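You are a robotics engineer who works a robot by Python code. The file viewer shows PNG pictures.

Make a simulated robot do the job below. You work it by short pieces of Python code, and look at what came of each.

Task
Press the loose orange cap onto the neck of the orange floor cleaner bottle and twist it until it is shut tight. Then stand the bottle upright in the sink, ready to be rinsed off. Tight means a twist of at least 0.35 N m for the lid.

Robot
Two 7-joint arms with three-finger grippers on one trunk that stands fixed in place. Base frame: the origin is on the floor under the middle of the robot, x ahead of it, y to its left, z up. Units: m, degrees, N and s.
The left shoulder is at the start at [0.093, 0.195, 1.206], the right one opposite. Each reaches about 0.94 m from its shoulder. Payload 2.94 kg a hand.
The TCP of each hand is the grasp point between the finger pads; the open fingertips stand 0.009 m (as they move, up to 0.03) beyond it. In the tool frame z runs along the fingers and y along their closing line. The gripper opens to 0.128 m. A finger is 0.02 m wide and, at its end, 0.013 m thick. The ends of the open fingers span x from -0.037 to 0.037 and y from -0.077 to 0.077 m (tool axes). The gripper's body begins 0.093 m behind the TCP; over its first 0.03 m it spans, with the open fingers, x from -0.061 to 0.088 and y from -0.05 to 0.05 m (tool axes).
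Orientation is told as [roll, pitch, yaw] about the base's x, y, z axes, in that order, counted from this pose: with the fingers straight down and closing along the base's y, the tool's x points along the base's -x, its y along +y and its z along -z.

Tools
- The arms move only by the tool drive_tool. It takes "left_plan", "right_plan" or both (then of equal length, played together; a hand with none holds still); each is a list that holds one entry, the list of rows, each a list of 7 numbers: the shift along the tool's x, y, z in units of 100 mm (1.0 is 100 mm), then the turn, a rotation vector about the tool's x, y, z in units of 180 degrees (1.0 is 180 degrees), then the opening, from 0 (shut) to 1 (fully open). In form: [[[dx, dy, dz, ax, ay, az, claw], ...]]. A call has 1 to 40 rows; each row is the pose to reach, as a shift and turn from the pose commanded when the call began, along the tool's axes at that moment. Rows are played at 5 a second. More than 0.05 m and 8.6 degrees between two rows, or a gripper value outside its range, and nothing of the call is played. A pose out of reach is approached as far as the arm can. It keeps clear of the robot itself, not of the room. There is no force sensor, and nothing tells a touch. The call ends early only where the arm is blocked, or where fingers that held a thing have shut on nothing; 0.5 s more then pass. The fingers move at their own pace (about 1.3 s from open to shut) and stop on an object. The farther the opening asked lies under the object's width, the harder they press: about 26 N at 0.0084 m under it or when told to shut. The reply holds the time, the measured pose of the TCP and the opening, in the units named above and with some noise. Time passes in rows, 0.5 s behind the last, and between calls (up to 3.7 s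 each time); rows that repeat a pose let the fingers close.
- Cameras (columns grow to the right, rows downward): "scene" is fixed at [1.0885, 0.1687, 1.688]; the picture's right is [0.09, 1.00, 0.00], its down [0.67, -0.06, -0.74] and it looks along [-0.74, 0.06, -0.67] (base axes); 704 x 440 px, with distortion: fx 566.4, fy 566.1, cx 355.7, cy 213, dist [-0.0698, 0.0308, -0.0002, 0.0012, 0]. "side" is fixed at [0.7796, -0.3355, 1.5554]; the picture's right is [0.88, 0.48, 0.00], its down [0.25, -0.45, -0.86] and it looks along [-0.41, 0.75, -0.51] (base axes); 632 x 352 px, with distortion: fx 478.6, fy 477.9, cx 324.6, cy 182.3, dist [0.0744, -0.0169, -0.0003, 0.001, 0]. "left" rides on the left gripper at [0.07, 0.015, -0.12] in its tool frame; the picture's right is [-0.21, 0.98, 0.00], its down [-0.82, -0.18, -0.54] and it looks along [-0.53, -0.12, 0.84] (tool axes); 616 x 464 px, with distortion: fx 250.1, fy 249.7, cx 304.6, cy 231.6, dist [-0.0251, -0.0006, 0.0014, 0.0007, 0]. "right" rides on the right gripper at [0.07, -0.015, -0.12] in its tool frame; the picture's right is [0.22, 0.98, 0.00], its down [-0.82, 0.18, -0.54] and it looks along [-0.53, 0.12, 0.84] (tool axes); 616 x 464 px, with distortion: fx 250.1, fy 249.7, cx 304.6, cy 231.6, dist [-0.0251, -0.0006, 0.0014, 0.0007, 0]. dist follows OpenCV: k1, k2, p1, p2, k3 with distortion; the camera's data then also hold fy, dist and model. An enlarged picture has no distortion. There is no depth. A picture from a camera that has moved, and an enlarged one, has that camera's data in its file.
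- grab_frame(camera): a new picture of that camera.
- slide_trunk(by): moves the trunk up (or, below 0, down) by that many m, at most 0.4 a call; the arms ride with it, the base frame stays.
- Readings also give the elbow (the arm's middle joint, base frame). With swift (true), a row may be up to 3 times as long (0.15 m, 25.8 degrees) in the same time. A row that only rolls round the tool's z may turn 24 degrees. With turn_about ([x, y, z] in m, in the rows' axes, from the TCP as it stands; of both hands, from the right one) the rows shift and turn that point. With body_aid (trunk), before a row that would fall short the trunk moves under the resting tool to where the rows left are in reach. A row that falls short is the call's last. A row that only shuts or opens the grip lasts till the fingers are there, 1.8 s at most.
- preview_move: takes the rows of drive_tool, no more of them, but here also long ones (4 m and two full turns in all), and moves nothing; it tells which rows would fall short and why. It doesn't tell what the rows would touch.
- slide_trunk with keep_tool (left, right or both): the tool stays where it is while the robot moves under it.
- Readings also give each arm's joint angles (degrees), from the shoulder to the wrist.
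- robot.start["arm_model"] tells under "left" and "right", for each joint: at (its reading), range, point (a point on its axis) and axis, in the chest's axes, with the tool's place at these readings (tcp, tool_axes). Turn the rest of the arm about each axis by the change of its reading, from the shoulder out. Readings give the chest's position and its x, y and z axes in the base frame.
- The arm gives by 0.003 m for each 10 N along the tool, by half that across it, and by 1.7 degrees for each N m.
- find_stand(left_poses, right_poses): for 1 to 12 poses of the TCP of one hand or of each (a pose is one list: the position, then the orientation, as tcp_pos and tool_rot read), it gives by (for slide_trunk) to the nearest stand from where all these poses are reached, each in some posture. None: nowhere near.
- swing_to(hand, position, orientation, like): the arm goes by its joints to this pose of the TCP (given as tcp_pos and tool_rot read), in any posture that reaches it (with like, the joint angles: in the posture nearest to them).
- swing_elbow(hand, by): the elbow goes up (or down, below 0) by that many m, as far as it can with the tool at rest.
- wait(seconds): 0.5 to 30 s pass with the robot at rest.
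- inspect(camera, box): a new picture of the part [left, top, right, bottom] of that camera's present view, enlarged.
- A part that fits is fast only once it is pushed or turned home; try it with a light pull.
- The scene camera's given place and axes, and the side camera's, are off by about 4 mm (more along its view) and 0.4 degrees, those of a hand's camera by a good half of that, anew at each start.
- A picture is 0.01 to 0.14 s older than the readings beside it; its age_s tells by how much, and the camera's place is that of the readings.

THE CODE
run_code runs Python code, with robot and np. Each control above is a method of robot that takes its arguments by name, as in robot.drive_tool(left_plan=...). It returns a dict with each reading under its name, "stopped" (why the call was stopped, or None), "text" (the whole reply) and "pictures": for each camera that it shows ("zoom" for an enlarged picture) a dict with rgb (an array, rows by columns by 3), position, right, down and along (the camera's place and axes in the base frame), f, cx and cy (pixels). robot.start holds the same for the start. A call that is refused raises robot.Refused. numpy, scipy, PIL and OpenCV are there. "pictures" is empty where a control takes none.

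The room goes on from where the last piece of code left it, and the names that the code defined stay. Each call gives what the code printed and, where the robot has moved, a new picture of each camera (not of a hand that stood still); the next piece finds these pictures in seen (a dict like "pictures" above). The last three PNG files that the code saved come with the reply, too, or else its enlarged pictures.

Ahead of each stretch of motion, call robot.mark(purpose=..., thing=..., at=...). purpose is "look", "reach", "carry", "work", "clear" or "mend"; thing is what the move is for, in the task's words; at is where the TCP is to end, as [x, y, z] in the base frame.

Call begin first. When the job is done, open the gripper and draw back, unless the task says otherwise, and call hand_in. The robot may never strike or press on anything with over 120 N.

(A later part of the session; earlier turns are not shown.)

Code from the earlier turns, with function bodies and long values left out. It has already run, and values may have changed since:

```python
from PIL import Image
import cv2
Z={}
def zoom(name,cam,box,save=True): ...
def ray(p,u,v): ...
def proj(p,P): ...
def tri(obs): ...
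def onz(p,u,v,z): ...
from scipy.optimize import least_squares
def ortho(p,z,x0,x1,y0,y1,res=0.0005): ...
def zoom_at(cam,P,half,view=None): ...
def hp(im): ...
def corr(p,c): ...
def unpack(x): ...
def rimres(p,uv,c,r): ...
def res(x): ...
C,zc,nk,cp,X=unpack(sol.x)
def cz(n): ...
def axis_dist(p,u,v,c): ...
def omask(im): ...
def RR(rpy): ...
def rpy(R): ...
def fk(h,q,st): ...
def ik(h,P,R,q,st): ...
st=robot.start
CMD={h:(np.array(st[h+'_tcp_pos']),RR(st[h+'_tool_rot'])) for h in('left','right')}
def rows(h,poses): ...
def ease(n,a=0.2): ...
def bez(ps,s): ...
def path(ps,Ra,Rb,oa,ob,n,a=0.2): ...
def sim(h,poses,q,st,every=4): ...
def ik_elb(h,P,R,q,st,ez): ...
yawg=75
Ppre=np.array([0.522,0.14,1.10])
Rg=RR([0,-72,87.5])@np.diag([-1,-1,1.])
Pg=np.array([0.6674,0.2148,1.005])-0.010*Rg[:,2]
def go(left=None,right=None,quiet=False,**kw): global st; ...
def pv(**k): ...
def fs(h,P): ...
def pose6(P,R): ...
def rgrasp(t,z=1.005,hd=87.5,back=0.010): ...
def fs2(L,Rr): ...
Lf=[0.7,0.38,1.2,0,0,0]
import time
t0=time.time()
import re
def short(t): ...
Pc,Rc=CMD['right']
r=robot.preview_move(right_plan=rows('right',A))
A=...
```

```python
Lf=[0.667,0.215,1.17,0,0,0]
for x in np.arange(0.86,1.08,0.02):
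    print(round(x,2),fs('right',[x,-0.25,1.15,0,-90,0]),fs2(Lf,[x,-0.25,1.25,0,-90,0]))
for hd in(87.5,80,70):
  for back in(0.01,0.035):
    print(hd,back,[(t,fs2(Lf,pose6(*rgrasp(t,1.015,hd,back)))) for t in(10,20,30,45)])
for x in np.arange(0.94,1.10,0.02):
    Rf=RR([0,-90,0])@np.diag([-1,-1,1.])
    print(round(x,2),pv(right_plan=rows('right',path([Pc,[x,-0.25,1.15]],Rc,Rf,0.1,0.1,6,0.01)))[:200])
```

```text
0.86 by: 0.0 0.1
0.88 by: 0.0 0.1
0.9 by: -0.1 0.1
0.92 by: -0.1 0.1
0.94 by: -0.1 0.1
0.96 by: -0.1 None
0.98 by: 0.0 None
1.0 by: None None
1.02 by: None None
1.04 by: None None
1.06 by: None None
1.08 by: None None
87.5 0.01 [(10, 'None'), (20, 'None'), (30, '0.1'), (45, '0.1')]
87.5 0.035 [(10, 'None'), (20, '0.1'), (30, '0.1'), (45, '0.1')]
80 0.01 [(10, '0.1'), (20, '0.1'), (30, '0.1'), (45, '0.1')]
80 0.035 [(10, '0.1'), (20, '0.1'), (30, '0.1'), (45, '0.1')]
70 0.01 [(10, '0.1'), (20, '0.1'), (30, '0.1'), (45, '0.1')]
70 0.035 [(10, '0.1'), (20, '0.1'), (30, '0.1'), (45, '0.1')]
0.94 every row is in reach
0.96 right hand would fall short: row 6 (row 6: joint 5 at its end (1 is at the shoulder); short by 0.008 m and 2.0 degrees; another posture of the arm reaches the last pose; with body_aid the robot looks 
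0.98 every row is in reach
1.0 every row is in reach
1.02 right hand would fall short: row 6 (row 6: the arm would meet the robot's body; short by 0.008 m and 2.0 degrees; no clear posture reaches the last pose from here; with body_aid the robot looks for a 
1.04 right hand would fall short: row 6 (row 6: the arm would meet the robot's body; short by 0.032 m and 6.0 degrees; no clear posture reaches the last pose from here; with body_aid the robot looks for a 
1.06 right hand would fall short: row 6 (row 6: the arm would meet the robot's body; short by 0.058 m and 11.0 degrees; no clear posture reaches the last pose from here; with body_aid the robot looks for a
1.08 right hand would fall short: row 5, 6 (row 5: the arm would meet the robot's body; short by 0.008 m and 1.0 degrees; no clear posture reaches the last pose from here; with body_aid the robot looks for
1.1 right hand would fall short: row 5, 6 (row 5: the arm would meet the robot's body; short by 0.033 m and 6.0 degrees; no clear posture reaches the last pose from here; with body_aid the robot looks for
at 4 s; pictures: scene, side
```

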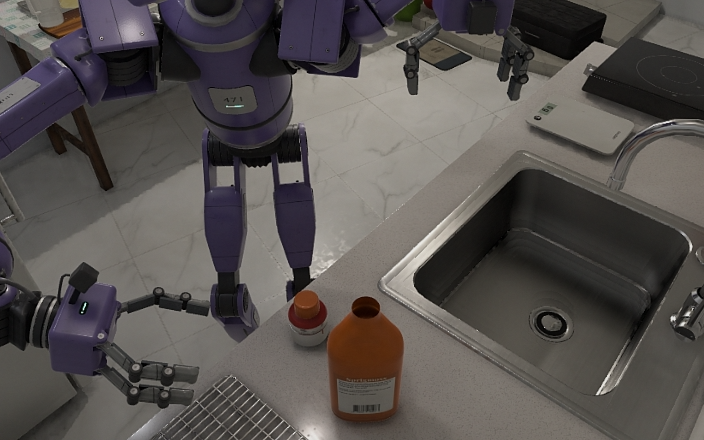

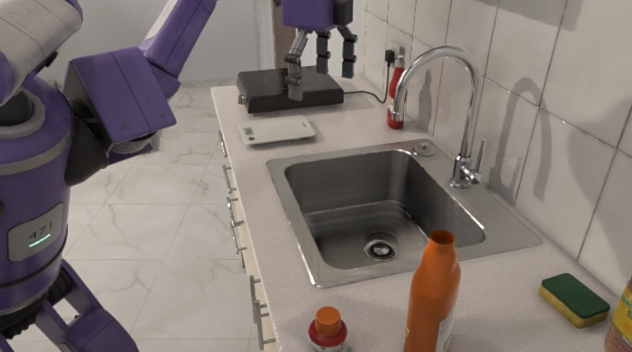

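```python
robot.mark(purpose='reach',thing='loose orange cap',at=CMD['left'][0].tolist())
st=robot.slide_trunk(by=0.1,keep_tool='both'); print(st['text'])
for h in('left','right'): CMD[h]=(np.array(st[h+'_tcp_pos']),RR(st[h+'_tool_rot']))
for name,P in(('pre',[0.522,0.14,1.10]),('cap',[0.5288,0.1365,1.005]),('above',[0.667,0.215,1.2]),('neck',[0.667,0.215,1.16]),('sinkup',[0.46,0.48,1.21]),('sink',[0.46,0.48,0.99])):
    for ez in(1.2,1.25,1.3,1.35):
        q,e=ik_elb('left',np.array(P),RR([0,0,0]),[80,50,-45,90,105,-100,60],st,ez)
        print(name,ez,q.round(),round(e,4),fk('left',q,st)[2][3].round(3))
for t in(18,24):
    P_,R_=rgrasp(t,1.005,87.5,0.012)
    A=path([CMD['right'][0],P_],CMD['right'][1],R_,0.1,0.1,8)
    print(pv(right_plan=rows('right',A))); sim('right',A,st['right_joint angles'],st,8)
```

```text
clock: 6.1
left_tcp_pos: [0.3772, 0.3756, 1.2679]
left_tool_rot: [0.0, 0.1, 0.0]
left_opening: 0.1279
left_joint angles: [51.7, 110.3, -19.6, 116.3, 115.9, -97.6, 33.3]
left_elbow: [0.086, 0.5368, 1.4489]
right_tcp_pos: [0.657, -0.0133, 1.0783]
right_tool_rot: [-0.1, 71.9, -92.6]
right_opening: 0.106
right_joint angles: [71.4, 48.1, -61.2, 64.7, -29.1, 56.5, -90.0]
right_elbow: [0.3435, -0.3783, 1.2191]
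trunk travel left (down, up): [-0.522, 0.025]
chest position: [0.0058, -0.0007, 1.3201]
chest axes: [[0.9745, 0.0, -0.2245], [0.0, 1.0, 0.0001], [0.2245, -0.0001, 0.9745]]
pre 1.2 [  66.   47.  -33.  105.   73. -115.   58.] 0.0008 [0.334 0.386 1.204]
pre 1.25 [  72.   54.  -44.  105.   80. -106.   60.] 0.0 [0.335 0.407 1.25 ]
pre 1.3 [ 80.  60. -56. 105.  87. -97.  62.] 0.0 [0.336 0.419 1.3  ]
pre 1.35 [ 90.  64. -70. 106.  93. -88.  62.] 0.0 [0.335 0.421 1.35 ]
cap 1.2 [ 65.  50. -47. 101.  71. -99.  57.] 0.0 [0.323 0.4   1.2  ]
cap 1.25 [ 73.  56. -60. 102.  78. -90.  60.] 0.0 [0.332 0.411 1.25 ]
cap 1.3 [ 83.  59. -74. 102.  84. -81.  61.] 0.0 [0.341 0.411 1.3  ]
cap 1.35 [ 94.  60. -89. 102.  91. -71.  61.] 0.0 [0.349 0.402 1.35 ]
above 1.2 [  85.   46.  -34.   65.   68. -115.   30.] 0.0205 [0.382 0.343 1.299]
above 1.25 [  86.   46.  -34.   65.   68. -115.   29.] 0.0108 [0.383 0.342 1.302]
above 1.3 [  86.   46.  -35.   64.   69. -115.   29.] 0.0012 [0.383 0.341 1.306]
above 1.35 [  93.   52.  -54.   65.   84. -106.   32.] 0.0 [0.375 0.359 1.35 ]
neck 1.2 [  80.   43.  -29.   67.   62. -115.   28.] 0.0133 [0.379 0.338 1.264]
neck 1.25 [  81.   43.  -30.   66.   62. -115.   28.] 0.0037 [0.38  0.338 1.268]
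neck 1.3 [  85.   48.  -43.   66.   74. -108.   31.] 0.0 [0.376 0.355 1.3  ]
neck 1.35 [ 93.  54. -62.  67.  89. -98.  33.] 0.0 [0.37  0.368 1.35 ]
sinkup 1.2 [  40.   83.    0.   95.   87. -115.   17.] 0.0207 [0.158 0.542 1.3  ]
sinkup 1.25 [  41.   84.   -1.   94.   87. -115.   17.] 0.011 [0.159 0.542 1.303]
sinkup 1.3 [  42.   84.   -2.   94.   88. -115.   17.] 0.0014 [0.16  0.542 1.307]
sinkup 1.35 [  44.   92.  -12.   94.   95. -106.   17.] 0.0 [0.144 0.545 1.35 ]
sink 1.2 [ 24.  71.  -6.  95.  72. -96.  14.] 0.0 [0.128 0.531 1.2  ]
sink 1.25 [ 27.  80. -17.  95.  80. -87.  16.] 0.0 [0.129 0.544 1.25 ]
sink 1.3 [ 35.  88. -33.  96.  87. -78.  17.] 0.0 [0.137 0.548 1.3  ]
sink 1.35 [ 54.  94. -60.  97.  94. -68.  17.] 0.0 [0.152 0.543 1.35 ]
every row is in reach
7 [ 77.  18. -65.  41. -32.  48. -94.] 0.0 elb [ 0.383 -0.195  1.177] wr [ 0.657 -0.023  1.082]
every row is in reach
7 [ 80.  20. -70.  45. -36.  45. -86.] 0.0 elb [ 0.391 -0.2    1.197] wr [ 0.657 -0.013  1.107]
at 6 s; pictures: scene, side
```

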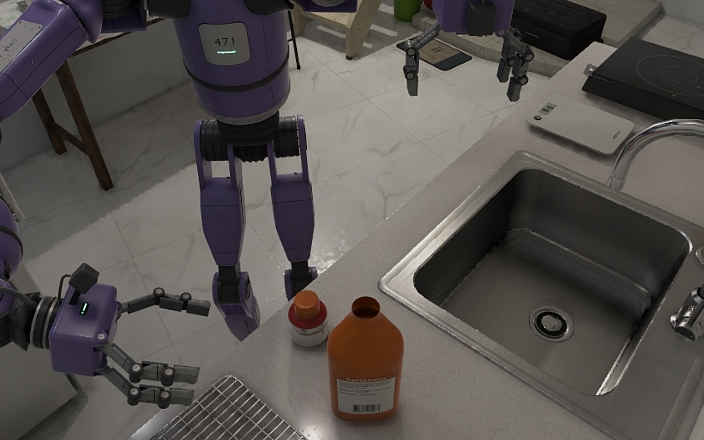

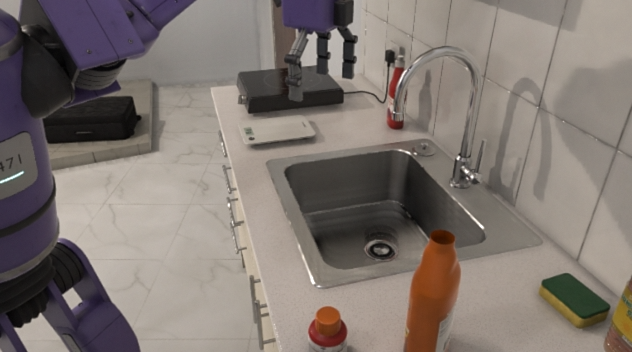

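```python
Rl=RR([0,0,yawg])
L1=path([CMD['left'][0],[0.50,0.16,1.2],[0.5288,0.1365,1.005]],CMD['left'][1],Rl,0.128,0.06,10,0.01)
L2=path([[0.5288,0.1365,1.005],[0.53,0.14,1.2],[0.667,0.215,1.23],[0.667,0.215,1.165]],Rl,RR([0,0,125]),0,0,10,0.01)
L3=[(np.array([0.667,0.215,1.165]),RR([0,0,125-a]),0) for a in range(25,326,25)]
print(pv(left_plan=rows('left',L1+L2+L3)))
qL,e=ik_elb('left',Ppre,Rl,[80,60,-56,105,87,-97,137],st,1.29);print(qL.round(1),e)
q0=np.array(st['left_joint angles'])
for s in np.linspace(0,1,6):
    P,R,pts=fk('left',q0+(qL-q0)*s,st);print(round(s,1),P.round(3),rpy(R).round(),pts[3].round(3))
```

```text
every row is in reach
[ 78.5  58.8 -53.6 105.2  85.6 -98.6 136.4] 2.0623688879482315e-13
0.0 [0.377 0.376 1.269] [-0.  0.  0.] [0.085 0.535 1.449]
0.2 [0.413 0.358 1.228] [-3.  1. 17.] [0.13  0.541 1.401]
0.4 [0.449 0.322 1.188] [-3.  3. 33.] [0.182 0.532 1.36 ]
0.6 [0.481 0.272 1.153] [-2.  4. 48.] [0.236 0.507 1.327]
0.8 [0.506 0.21  1.123] [-0.  3. 62.] [0.288 0.468 1.304]
1.0 [0.522 0.14  1.1  ] [ 0.  0. 75.] [0.336 0.417 1.29 ]
at 6 s; pictures: scene, side
```

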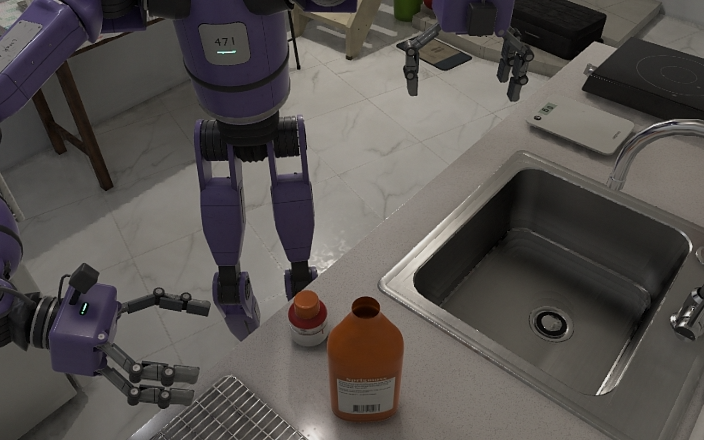

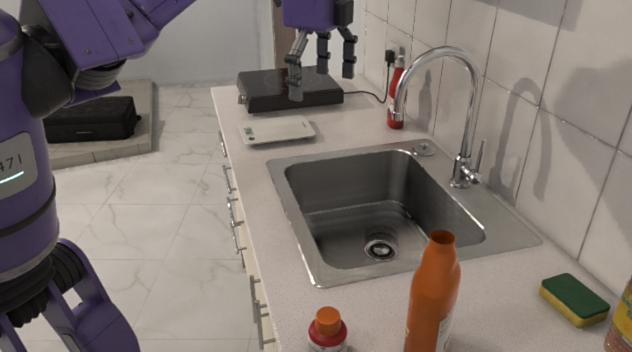

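```python
capxy=cp[:2].copy()
Ppre=np.r_[capxy,1.045]
L1=path([CMD['left'][0],[0.50,0.17,1.22],np.r_[capxy,1.14],Ppre],CMD['left'][1],Rl,0.128,0.054,18,0.2)
L2=path([np.r_[capxy,1.005],[0.53,0.14,1.2],[0.667,0.215,1.23],[0.667,0.215,1.165]],Rl,RR([0,0,125]),0,0,9,0.01)
t=pv(left_plan=rows('left',L1+L2+L3));print(t, max(np.linalg.norm(a[0]-b[0]) for a,b in zip(L1,L1[1:])))
if 'every row' in t:
    robot.mark(purpose='reach',thing='loose orange cap',at=Ppre.tolist())
    go(left=L1)
    zoom('sc_g','scene',[240,230,380,350]);zoom('sd_g','side',[250,220,410,352]);zoom('l_g','left',[200,100,460,300])
```

```text
every row is in reach 0.04008815142893086
clock: 10.3
left_tcp_pos: [0.5294, 0.1389, 1.0453]
left_tool_rot: [0.1, -0.2, 74.8]
left_opening: 0.0537
left_joint angles: [76.5, 57.3, -59.2, 102.9, 81.8, -92.5, 135.1]
left_elbow: [0.3362, 0.4143, 1.2728]
right_tcp_pos: [0.6567, -0.0137, 1.0798]
right_tool_rot: [0.2, 71.9, -92.2]
right_opening: 0.1058
right_joint angles: [71.3, 48.0, -61.2, 64.5, -29.1, 56.6, -90.2]
right_elbow: [0.3448, -0.3759, 1.2199]
left joints allow a turn about the tool's z of: [300.0, -40.0]
trunk travel left (down, up): [-0.522, 0.025]
chest position: [0.0056, -0.0003, 1.3196]
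chest axes: [[0.9752, 0.0, -0.2212], [0.0, 1.0, 0.0], [0.2212, 0.0, 0.9752]]
sc_g {'f': 2065.2, 'cx': 520.1, 'cy': -62.1} (442, 704, 3)
sd_g {'f': 1284.3, 'cx': 301.5, 'cy': -101.0} (351, 632, 3)
l_g {'f': 567.7, 'cx': 248.9, 'cy': 305.3} (462, 616, 3)
at 10 s; pictures: scene, left, side, sc_g.png, sd_g.png, l_g.png
```

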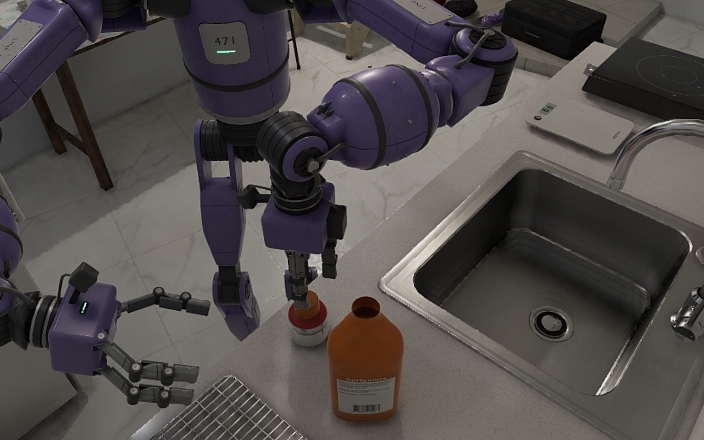

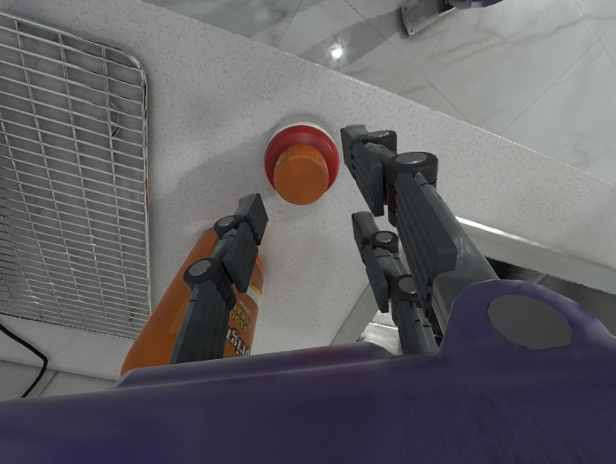

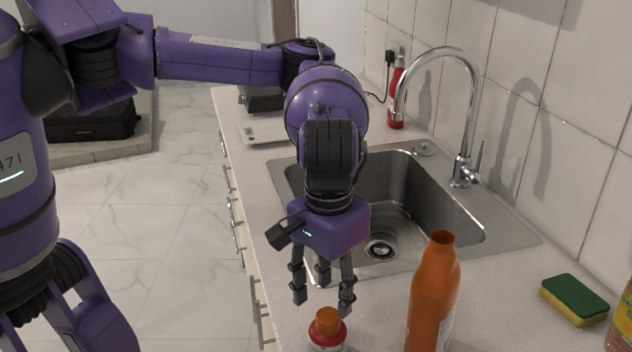

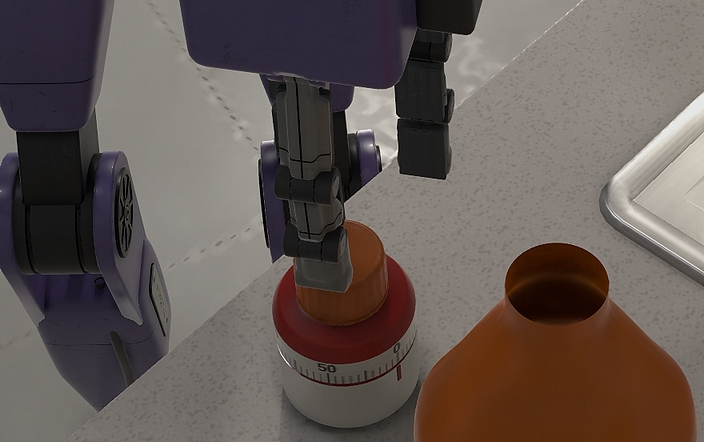

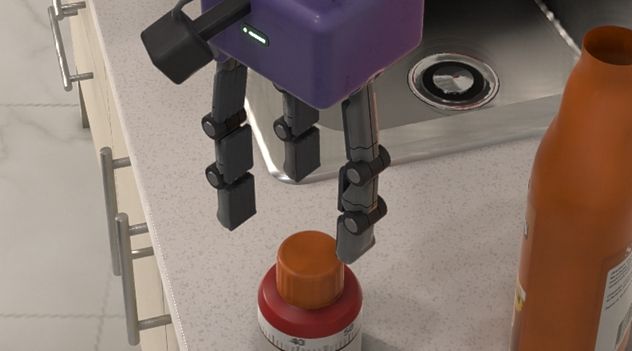

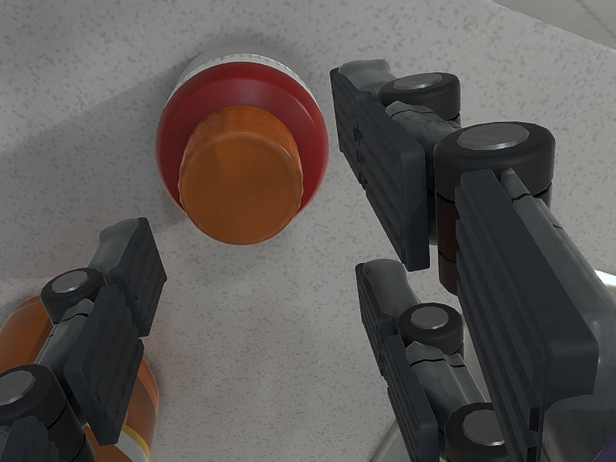

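```python
def tool(h,st_=None):
    s=st_ or st; return np.array(s[h+'_tcp_pos']),RR(s[h+'_tool_rot'])
def intool(P,h='left'):
    p,R=tool(h); return R.T@(P-p)
# hand camera correction in the tool frame
def hc(p,h):
    R_=tool(h)[1]@tool(h,robot.start)[1].T
    return corr(p,np.r_[R_@C[h][:3],R_@C[h][3:]])
for nm,a,b,c in(('far finger inner',(399,173),(298,181),(355,267)),('far finger outer',(444,179),(319,169),(360,318))):
    P,e=tri([(cz('sc_g'),*a),(cz('sd_g'),*b)]);print(nm,P,e,intool(P),proj(Z['l_g'],P),proj(hc(Z['l_g'],'left'),P))
for nm,b,c in(('near outer',(231,230),(331,72)),('near inner',(256,214),(339,150))):
    P,e=tri([(hc(Z['l_g'],'left'),*c),(cz('sd_g'),*b)]);print(nm,P,e,intool(P))
for pp in(Z['l_g'],hc(Z['l_g'],'left')):
    print('cap',onz(pp,241,187,0.9937),intool(onz(pp,241,187,0.9937)))
    print([intool(onz(pp,u,v,1.016)) for u,v in[(331,72),(339,150),(355,267),(360,318),(146,218),(167,280)]])
zoom('l_g2','left',[255,110,385,230]);zoom('sd_g2','side',[280,265,380,352])
```

```text
far finger inner [0.506  0.1639 1.0171] [np.float64(0.0003), np.float64(0.0003)] [-0.0179  0.0291  0.0283] [[353.8074 273.6965]] [[347.2808 276.4938]]
far finger outer [0.5097 0.1826 1.0142] [np.float64(0.0006), np.float64(0.0006)] [-0.0369  0.0304  0.0313] [[363.4051 318.4401]] [[357.3288 322.1104]]
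near outer [0.4895 0.1109 1.0161] [np.float64(0.0017), np.float64(0.0017)] [0.0376 0.0311 0.0291]
near inner [0.4948 0.1303 1.0138] [np.float64(0.0016), np.float64(0.0016)] [0.0175 0.0311 0.0315]
cap [0.5276 0.1319 0.9937] [ 0.0074 -0.0002  0.0516]
[array([0.04  , 0.0304, 0.0292]), array([0.0201, 0.0297, 0.0293]), array([-0.0163,  0.0298,  0.0294]), array([-0.0351,  0.0292,  0.0295]), array([ 0.0125, -0.0265,  0.0292]), array([-0.0084, -0.0267,  0.0293])]
cap [0.5252 0.133  0.9937] [0.007  0.0024 0.0516]
[array([0.039 , 0.0321, 0.0292]), array([0.0197, 0.0316, 0.0293]), array([-0.0158,  0.0317,  0.0294]), array([-0.0342,  0.0312,  0.0295]), array([ 0.0121, -0.0233,  0.0292]), array([-0.0083, -0.0233,  0.0293])]
l_g2 {'f': 950.5, 'cx': 249.0, 'cy': 468.0} (462, 616, 3)
sd_g2 {'f': 1956.5, 'cx': 294.0, 'cy': -337.7} (351, 632, 3)
at 10 s; pictures: l_g2.png, sd_g2.png
```

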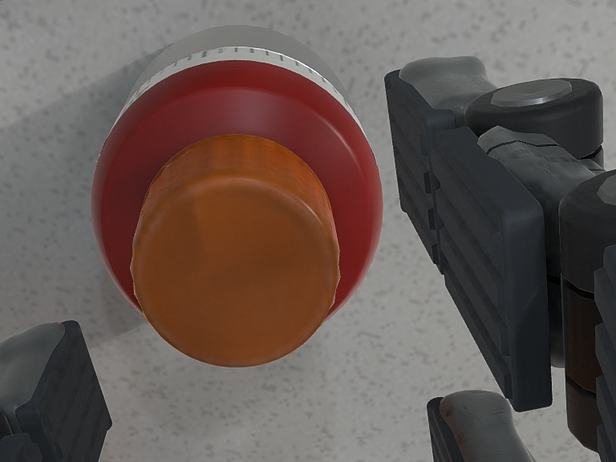

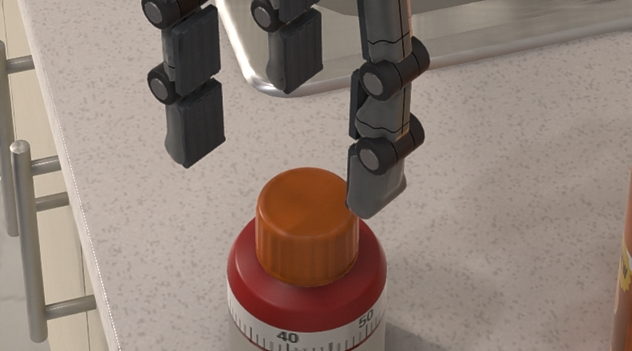

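```python
def totool(p,h,s=None):
    P,R=tool(h,s); q=dict(p); q['position']=R.T@(np.array(p['position'])-P)
    for k in('right','down','along'): q[k]=R.T@np.array(p[k])
    return q
pt=totool(Z['l_g'],'left');pt2=totool(Z['l_g2'],'left'); ps=totool(Z['l_sink'],'left',robot.start)
print(pt['position'],pt['along'],pt2['position'],ps['position'],ps['along'])
tips=[((331,72),(0.037,1)),((339,150),(0.017,1)),((355,267),(-0.017,1)),((360,318),(-0.037,1)),((146,218),(0.01,-1)),((167,280),(-0.01,-1))]
top=[(236,367),(180,349),(295,347),(150,318),(322,318)]; bot=[(237,134),(190,147),(287,149),(160,175),(318,180)]
def f(x):
    c=x[:6]; r=list(c[:3]/0.0017)+list(c[3:]/np.radians(0.17))
    for (u,v),(xx,sg) in tips: r+=list((proj(corr(pt,c),[xx,sg*x[6],x[7]])[0]-[u,v])/1.5)
    r.append((x[7]-0.0297)/0.0007)
    q=corr(pt2,c)
    r+=list(np.array(rimres(q,top,np.r_[x[8:10],x[10]],x[11]))/0.0003)+list(np.array(rimres(q,bot,np.r_[x[8:10],x[10]+0.024],x[12]))/0.0003)
    r+=[(x[11]-0.0186)/0.0005,(x[12]-0.0197)/0.0004,(x[10]-0.0516)/0.002]
    return r
s_=least_squares(f,np.r_[np.zeros(6),0.028,0.03,0.003,0,0.0516,0.0184,0.0196],x_scale=0.001);print(s_.cost,s_.x)
HC=s_.x[:6].copy()
p_,R_=tool('left'); print('cap world',p_+R_@s_.x[8:11])
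```

```text
[ 0.0712  0.0165 -0.1202] [-0.5283 -0.117   0.841 ] [ 0.0712  0.0165 -0.1202] [ 0.0688  0.0151 -0.1203] [-0.5279 -0.1159  0.8414]
11.512017465406247 [-0.0032 -0.0018  0.0025  0.0007 -0.0006 -0.0009  0.0278  0.0293  0.004
 -0.0021  0.051   0.0186  0.0198]
cap world [0.5303 0.1347 0.9943]
at 10 s; pictures: none, as the robot has not moved
```

```python
p_,R_=tool('left'); CMD['left']=(p_,Rl)
Pcap=p_+Rl@np.array([0.0033,-0.007,0.041])
robot.mark(purpose='reach',thing='loose orange cap',at=Pcap.tolist())
A=path([p_,Pcap+[0,0,0.025],Pcap],Rl,Rl,0.054,0.054,5,0.3)+[(Pcap,Rl,o) for o in(0.042,0.032,0.024)]
go(left=A)
zoom('l_g','left',[255,110,385,250]);zoom('sd_g','side',[280,275,380,352]);zoom('sc_g','scene',[258,270,358,350])
```

```text
clock: 13.2
left_tcp_pos: [0.5332, 0.1323, 1.0055]
left_tool_rot: [0.2, -0.2, 74.8]
left_opening: 0.0289
left_joint angles: [73.9, 54.6, -60.9, 100.3, 78.2, -89.7, 134.2]
left_elbow: [0.3359, 0.4024, 1.2506]
right_tcp_pos: [0.6568, -0.0137, 1.0798]
right_tool_rot: [0.2, 71.9, -92.3]
right_opening: 0.1058
right_joint angles: [71.3, 48.0, -61.2, 64.5, -29.1, 56.6, -90.2]
right_elbow: [0.3448, -0.3759, 1.2199]
left joints allow a turn about the tool's z of: [300.0, -40.0]
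trunk travel left (down, up): [-0.522, 0.025]
chest position: [0.0057, -0.0003, 1.3195]
chest axes: [[0.9752, 0.0, -0.2213], [0.0, 1.0, 0.0], [0.2213, 0.0, 0.9752]]
l_g {'f': 816.0, 'cx': 257.4, 'cy': 401.7} (462, 616, 3)
sd_g {'f': 2210.9, 'cx': 291.2, 'cy': -427.3} (351, 632, 3)
sc_g {'f': 3091.2, 'cx': 614.2, 'cy': -311.4} (442, 704, 3)
at 13 s; pictures: scene, left, side, l_g.png, sd_g.png, sc_g.png
```

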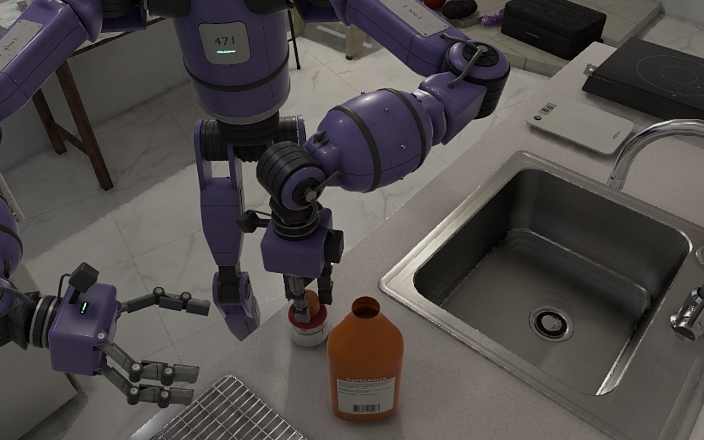

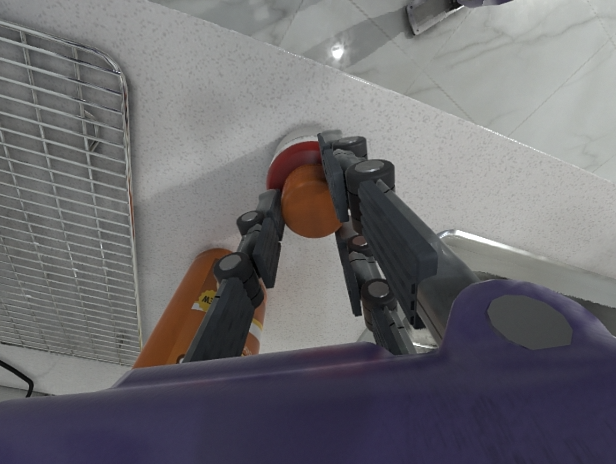

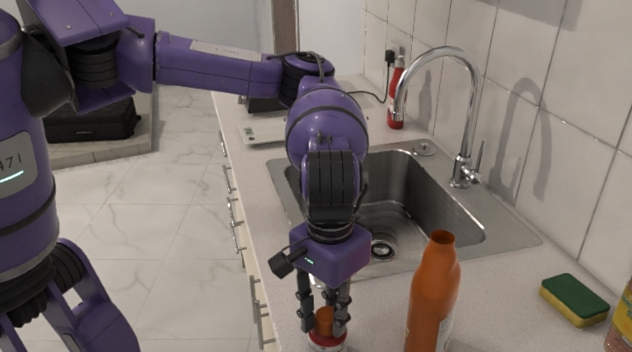

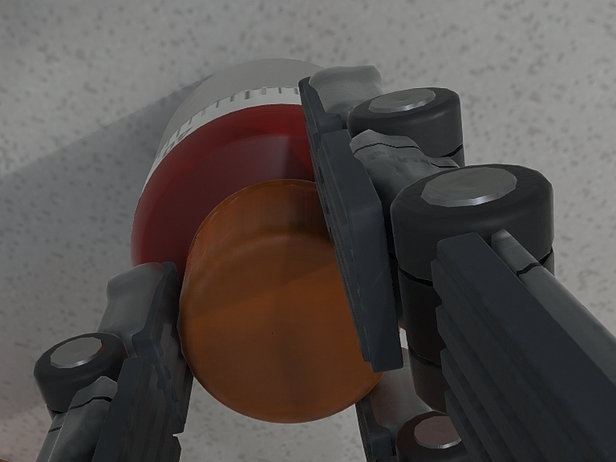

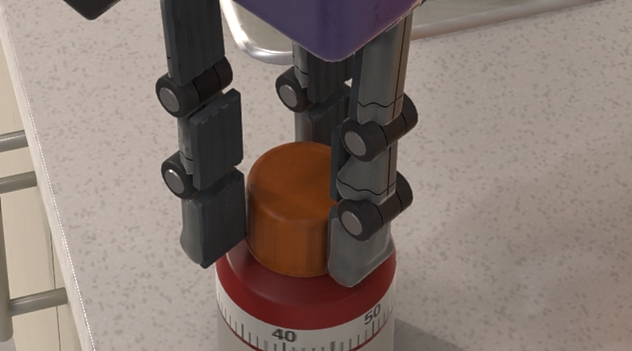

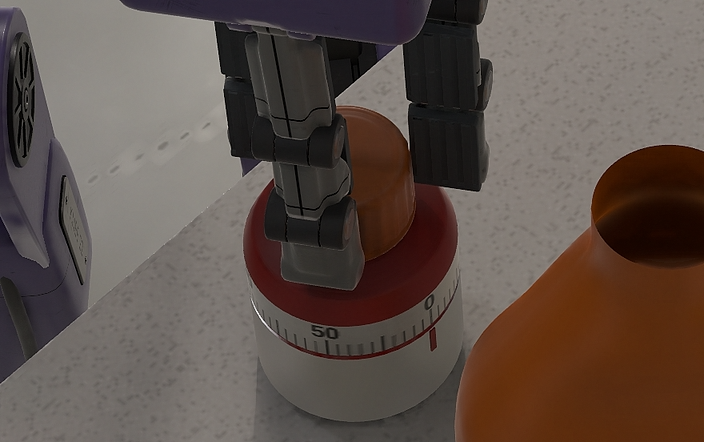

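```python
off=np.array([0,0.0053,0])
yaw1=133; R1_=RR([0,0,yaw1])
NK=np.array([0.668,0.2135,1.143])
Pab=np.r_[NK[:2],1.193]-R1_@off
p_=tool('left')[0]; print(p_-CMD['left'][0], tool('right')[0]-CMD['right'][0])
CMD['right']=(np.array([0.6568,-0.0137,1.0796]),Rg)
Pcap=CMD['left'][0]
n=16
A=path([Pcap,Pcap+[0,0,0.13],Pcap+[0.0,0.0,0.215],Pab+[-0.03,-0.015,0.02],Pab],Rl,Rl,0.024,0.024,n,0.25)
ss=np.clip((ease(n,0.25)-0.08)/0.92,0,1)
A=[(a[0],RR([0,0,yawg+(yaw1-yawg)*s]),a[2]) for a,s in zip(A,ss)]
Pg=np.array([0.668,0.2135,1.005])-0.010*Rg[:,2]
B=[(CMD['right'][0],Rg,0.105)]*3+path([CMD['right'][0],Pg],Rg,Rg,0.105,0.09,n-3,0.3)
B+=[(Pg,Rg,o) for o in(0.07,0.058,0.046)]; A+=[A[-1]]*3
print(np.array([a[0] for a in A]).round(3))
L3=[(np.r_[NK[:2],1.165]-RR([0,0,yaw1-a])@off,RR([0,0,yaw1-a]),0.024) for a in range(0,331,22)]
t=pv(left_plan=rows('left',A+L3),right_plan=rows('right',B+[B[-1]]*len(L3)));print(t)
if 'every row' in t:
    robot.mark(purpose='carry',thing='loose orange cap',at=Pab.tolist())
    go(left=A,right=B)
    zoom('l_g','left',[255,110,385,250]);zoom('sd_g','side',[395,185,495,265]);zoom('sc_g','scene',[316,255,416,335])
```

```text
[-0.0021 -0.0016  0.0012] [-0.0002 -0.0004  0.0015]
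[[0.535 0.134 1.01 ]
 [0.535 0.134 1.026]
 [0.536 0.134 1.051]
 [0.537 0.135 1.083]
 [0.541 0.137 1.115]
 [0.548 0.142 1.142]
 [0.557 0.148 1.165]
 [0.571 0.156 1.181]
 [0.586 0.166 1.193]
 [0.604 0.177 1.201]
 [0.624 0.189 1.204]
 [0.642 0.2   1.203]
 [0.657 0.209 1.2  ]
 [0.666 0.214 1.196]
 [0.671 0.216 1.194]
 [0.672 0.217 1.193]
 [0.672 0.217 1.193]
 [0.672 0.217 1.193]
 [0.672 0.217 1.193]]
every row is in reach
clock: 18.5
left_tcp_pos: [0.6713, 0.2143, 1.1948]
left_tool_rot: [-0.3, -0.1, 133.0]
left_opening: 0.0289
left_joint angles: [96.6, 53.3, -62.1, 63.8, 89.1, -101.3, 164.5]
left_elbow: [0.3732, 0.3581, 1.3685]
right_tcp_pos: [0.6681, 0.2044, 1.0072]
right_tool_rot: [0.6, 71.9, -92.0]
right_opening: 0.0604
right_joint angles: [76.9, 17.8, -63.8, 40.3, -33.7, 48.9, -93.7]
right_elbow: [0.3805, -0.1881, 1.1769]
left joints allow a turn about the tool's z of: [330.0, 0.0]
right joints allow a turn about the tool's z of: [280.0, -80.0]
trunk travel left (down, up): [-0.522, 0.025]
chest position: [0.0059, -0.0003, 1.3193]
chest axes: [[0.975, 0.0, -0.2221], [0.0, 1.0, 0.0], [0.2221, 0.0, 0.975]]
l_g {'f': 816.0, 'cx': 257.4, 'cy': 401.7} (462, 616, 3)
sd_g {'f': 2105.9, 'cx': -209.5, 'cy': -12.1} (351, 632, 3)
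sc_g {'f': 3104.3, 'cx': 295.4, 'cy': -230.3} (442, 704, 3)
at 19 s; pictures: scene, right, left, side, l_g.png, sd_g.png, sc_g.png
```

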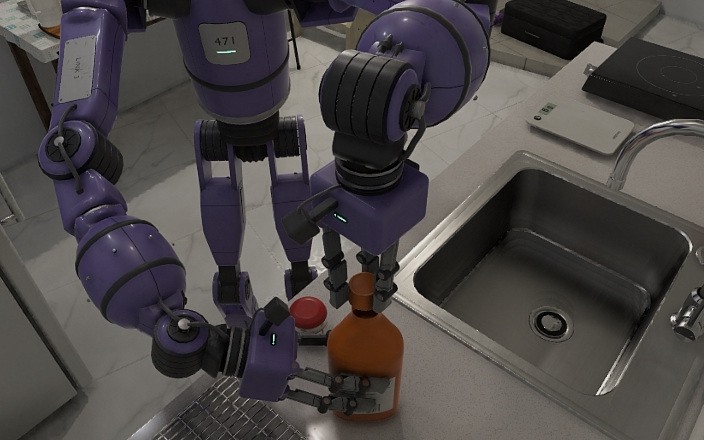

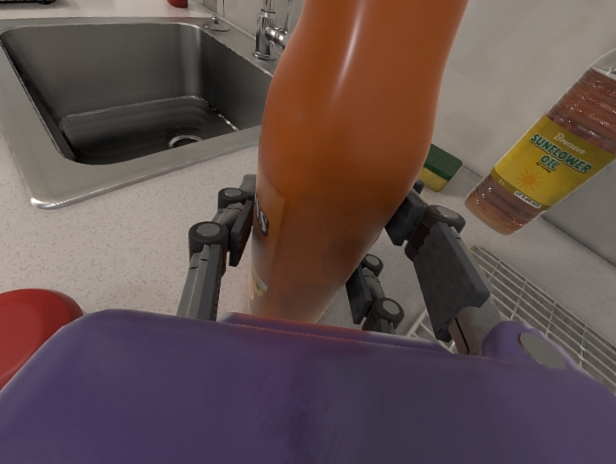

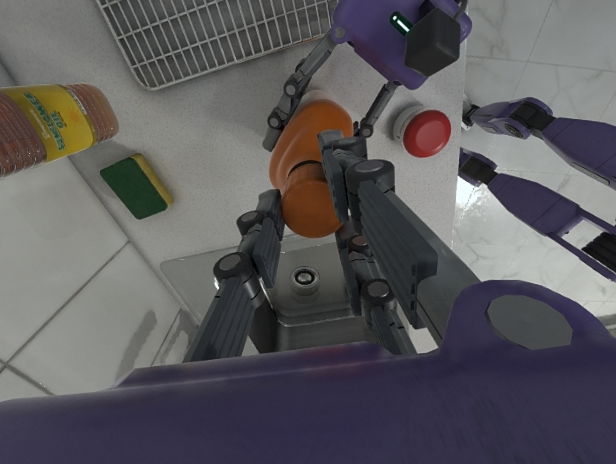

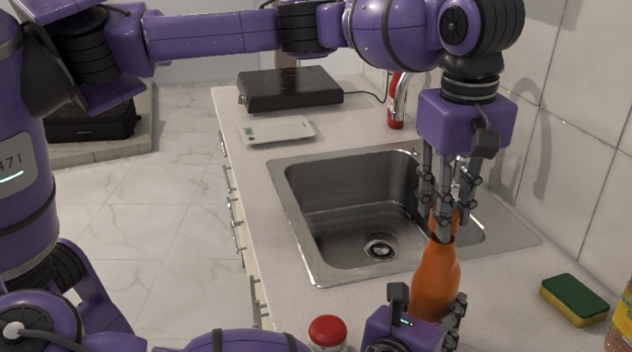

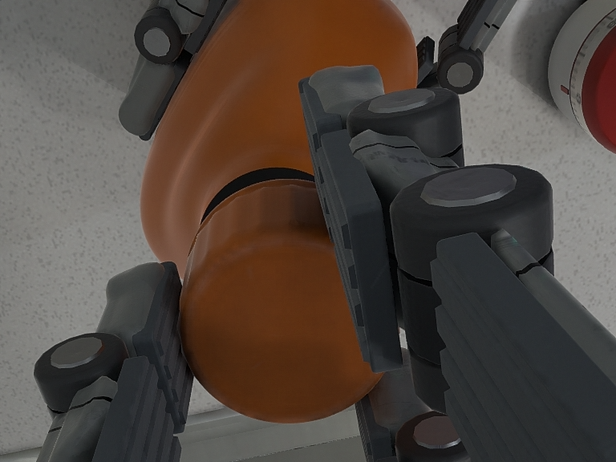

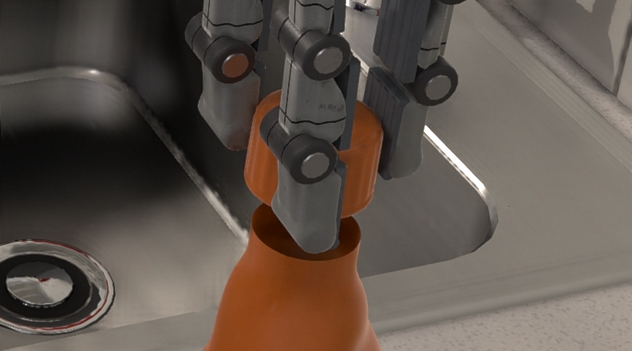

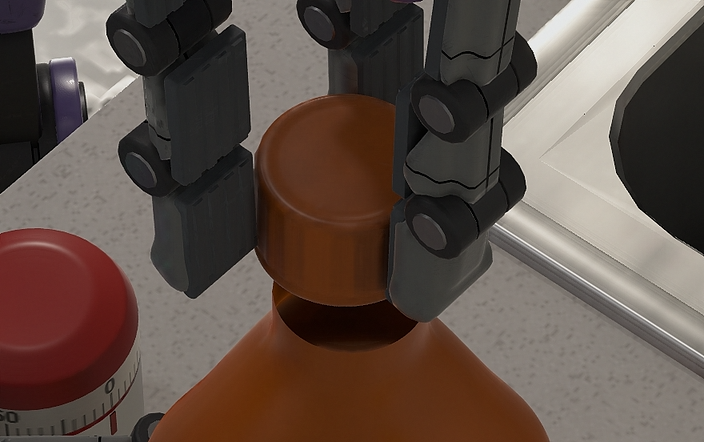

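```python
zoom('sd_a','side',[415,200,475,252],False);zoom('sc_a','scene',[335,268,395,325],False);zoom('l_a','left',[275,150,350,245],False)
def circ(c,r,n=120,R=np.eye(3)):
    a=np.linspace(0,2*np.pi,n); return np.array(c)+(np.stack([r*np.cos(a),r*np.sin(a),0*a],1))@R.T
def overlay(p,curves,name):
    im=p['rgb'].copy()
    im=np.clip(255*(im/255.)**0.7,0,255).astype(np.uint8)
    for cv_,col in curves:
        for u,v in proj(p,cv_): cv2.circle(im,(int(round(u)),int(round(v))),1,col,-1)
    Image.fromarray(im).save(name+'.png')
obs={'neck':[('sc_g',[(273,300),(285,322),(310,341),(351,350),(390,343),(415,326)]),('sd_g',[(252,220),(262,242),(285,256),(315,261),(345,256),(361,238),(262,205)])],
'bot':[('sc_g',[(262,262),(285,288),(310,301),(343,306),(380,300)]),('sd_g',[(247,183),(258,198),(272,209),(345,218),(362,210),(374,196)])],
'top':[('sc_g',[(338,95),(300,103),(272,122),(380,101)]),('sd_g',[(280,90),(262,100),(360,102),(376,116)])]}
def f(x):
    r=[]
    for n_,uv in obs['neck']: r+=rimres(cz(n_),uv,x[:3],0.0171)
    for n_,uv in obs['bot']: r+=rimres(cz(n_),uv,x[3:6],0.0197)
    for n_,uv in obs['top']: r+=rimres(cz(n_),uv,x[3:6]+[0,0,x[6]],0.0185)
    return np.array(r)/0.0003
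s_=least_squares(f,np.r_[NK,NK+[0,0,0.016],0.024],x_scale=0.001);print(s_.cost,s_.x,'cap-neck',s_.x[3:6]-s_.x[:3])
x=s_.x
cur=[(circ(x[:3],0.0171,60),(0,255,0)),(circ(x[3:6],0.0197,60),(0,255,255)),(circ(x[3:6]+[0,0,x[6]],0.0185,60),(255,255,0))]
overlay(cz('sc_a'),cur,'o1');overlay(cz('sd_a'),cur,'o2')
# hand camera, tool frame
def lcam(p):
    q=dict(p); q['position']=np.array([0.068,0.0147,-0.1177]); c_=corr(pt,HC)
    for k in('right','down','along'): q[k]=c_[k]
    return q
q=lcam(Z['l_g'])
def f2(y): return np.r_[rimres(q,[(290,423),(230,407),(200,382),(350,407),(375,387)],np.r_[y[:2],y[2]],0.0186),rimres(q,[(285,179),(240,190),(210,211),(312,182)],np.r_[y[:2],y[2]+0.024],0.0198),(y[2]-0.0115)*0.5]/0.0003
s2=least_squares(f2,[0,0.005,0.0115]);print('cap in tool',s2.x,s2.cost)
zn=s2.x[2]+0.024+(x[5]-x[2])
s3=least_squares(lambda y:np.array(rimres(q,[(202,218),(215,195),(240,176),(275,167),(312,174)],np.r_[y,zn],0.0171))/0.0003,[0,0.005]);print('neck in tool',s3.x,s3.cost,'cap-neck world',R1_@np.r_[s2.x[:2]-s3.x,0])
overlay(lcam(Z['l_a']),[(circ(np.r_[s3.x,zn],0.0171,60),(0,255,0)),(circ(s2.x+[0,0,0.024],0.0198,60),(0,255,255)),(circ(s2.x,0.0186,60),(255,255,0))],'o3')
print(intool(x[3:6]))
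```

```text
sd_a {'f': 3239.2, 'cx': -493.6, 'cy': -119.4} (351, 632, 3)
sc_a {'f': 4359.1, 'cx': 280.1, 'cy': -423.9} (442, 704, 3)
l_a {'f': 1209.1, 'cx': 269.5, 'cy': 397.1} (462, 616, 3)
11.859540388680372 [0.6674 0.2146 1.143  0.6665 0.2131 1.1615 0.0234] cap-neck [-0.0009 -0.0015  0.0184]
cap in tool [0.0006 0.0056 0.0094] 13.198799908443918
neck in tool [0.0007 0.0039] 0.15277335345460524 cap-neck world [-0.0013 -0.001   0.    ]
[-0.0024  0.0045  0.0333]
at 19 s; pictures: o1.png, o2.png, o3.png
```

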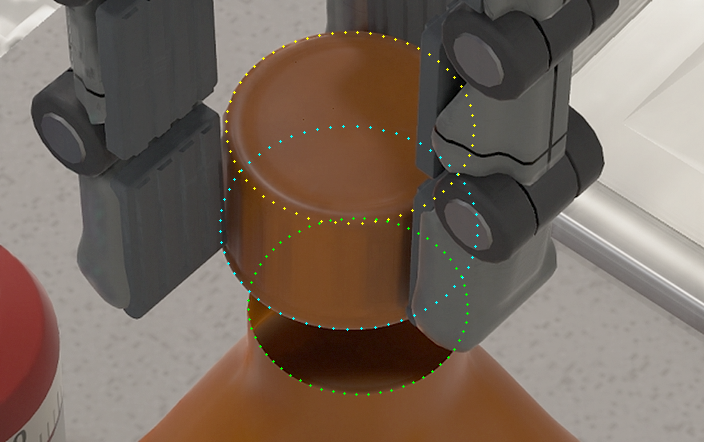

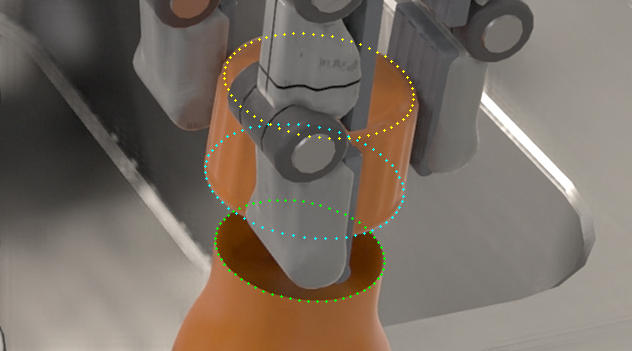

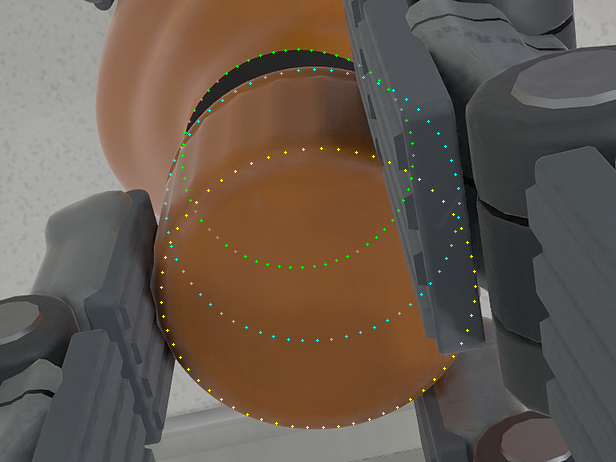

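```python
P0=CMD['left'][0].copy(); meas0=tool('left')[0].copy()
P1=P0+[0.0010,0.0013,-0.0184-0.008]
robot.mark(purpose='work',thing='orange cap onto the neck',at=P1.tolist())
A=path([P0,P1+[0,0,0.018],P1+[0,0,0.008],P1],R1_,R1_,0.024,0.024,6,0.3)
go(left=A)
print('moved',tool('left')[0]-meas0,'cmd',P1-P0)
def look3():
    zoom('l_g','left',[255,110,385,250]);zoom('sd_g','side',[400,205,490,270]);zoom('sc_g','scene',[321,270,411,340])
look3()
```

```text
clock: 20.1
left_tcp_pos: [0.672, 0.2176, 1.1729]
left_tool_rot: [-0.2, 0.0, 132.9]
left_opening: 0.0289
left_joint angles: [94.4, 53.3, -62.0, 64.6, 88.3, -99.4, 164.5]
left_elbow: [0.3697, 0.3637, 1.3531]
right_tcp_pos: [0.6667, 0.2043, 1.0085]
right_tool_rot: [0.2, 71.9, -92.3]
right_opening: 0.0604
right_joint angles: [76.9, 17.6, -63.8, 40.0, -33.6, 49.1, -93.7]
right_elbow: [0.3816, -0.1922, 1.1766]
left joints allow a turn about the tool's z of: [330.0, 0.0]
trunk travel left (down, up): [-0.522, 0.025]
chest position: [0.0053, -0.0005, 1.3194]
chest axes: [[0.9752, 0.0, -0.2215], [0.0, 1.0, 0.0002], [0.2215, -0.0002, 0.9752]]
moved [ 0.0007  0.0033 -0.0219] cmd [ 0.001   0.0013 -0.0264]
l_g {'f': 816.0, 'cx': 257.4, 'cy': 401.7} (462, 616, 3)
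sd_g {'f': 2589.7, 'cx': -330.1, 'cy': -122.2} (351, 632, 3)
sc_g {'f': 3546.7, 'cx': 287.3, 'cy': -357.2} (442, 704, 3)
at 20 s; pictures: scene, left, side, l_g.png, sd_g.png, sc_g.png
```

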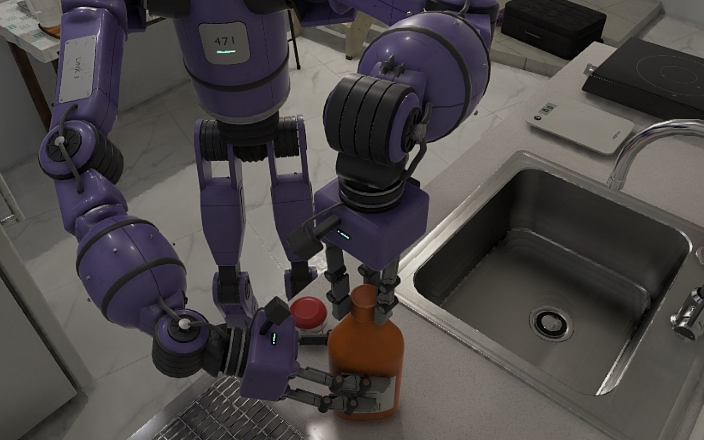

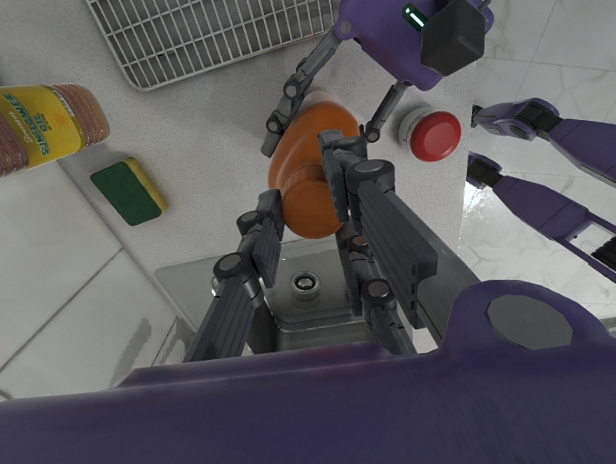

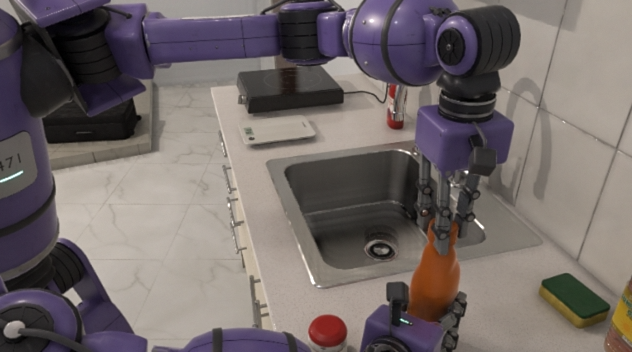

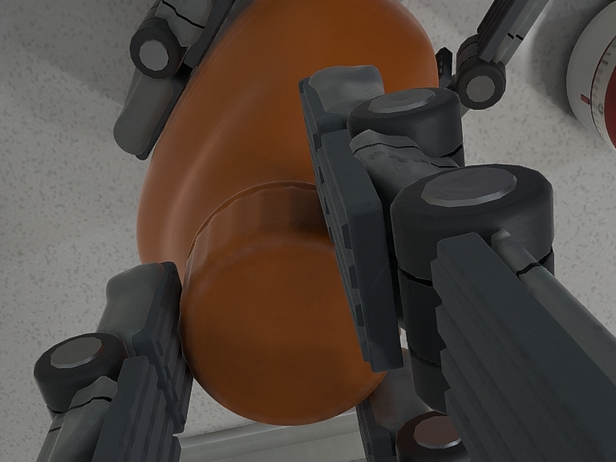

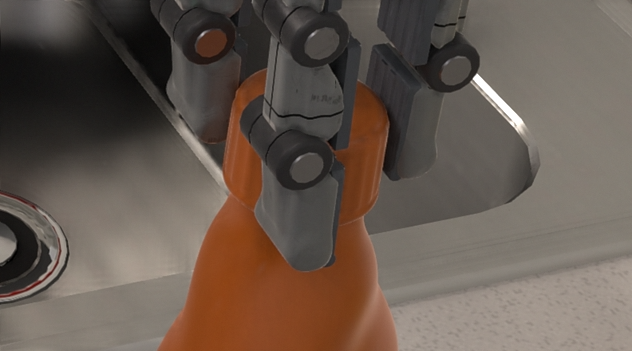

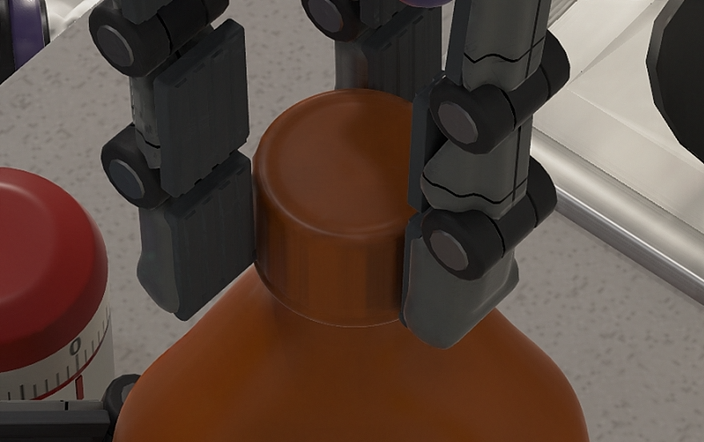

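```python
from scipy.ndimage import map_coordinates, gaussian_filter
def capfit(obs,x0):
    def f(x):
        r=[]
        for n_,uv in obs['bot']: r+=rimres(cz(n_),uv,x[:3],0.0197)
        for n_,uv in obs['top']: r+=rimres(cz(n_),uv,x[:3]+[0,0,0.0234],0.0185)
        return np.array(r)/0.0003
    s=least_squares(f,x0,x_scale=0.001); return s.x,s.cost
NKB=np.array([0.6674,0.2146,1.143])
c_,cost=capfit({'bot':[('sc_g',[(258,272),(280,305),(315,323),(352,327),(398,319)]),('sd_g',[(225,180),(238,200),(255,213),(345,222),(368,210),(379,192)])],'top':[('sc_g',[(352,88),(305,98),(272,122),(405,98)]),('sd_g',[(262,70),(240,86),(364,83),(385,105)])]},NKB)
print(c_,cost,c_-NKB)
def ovl(c):
    cur=[(circ(NKB,0.0171,30),(0,255,0)),(circ(c,0.0197,60),(0,255,255)),(circ(c+[0,0,0.0234],0.0185,60),(255,255,0))]
    overlay(cz('sc_g'),cur,'o1');overlay(cz('sd_g'),cur,'o2')
ovl(c_)
zoom('l_ref0','left',[280,155,340,200])
```

```text
[0.6668 0.2152 1.1401] 10.615286727492595 [-0.0006  0.0006 -0.0029]
l_ref0 {'f': 2548.5, 'cx': 252.7, 'cy': 784.7} (462, 616, 3)
at 20 s; pictures: o1.png, o2.png, l_ref0.png
```

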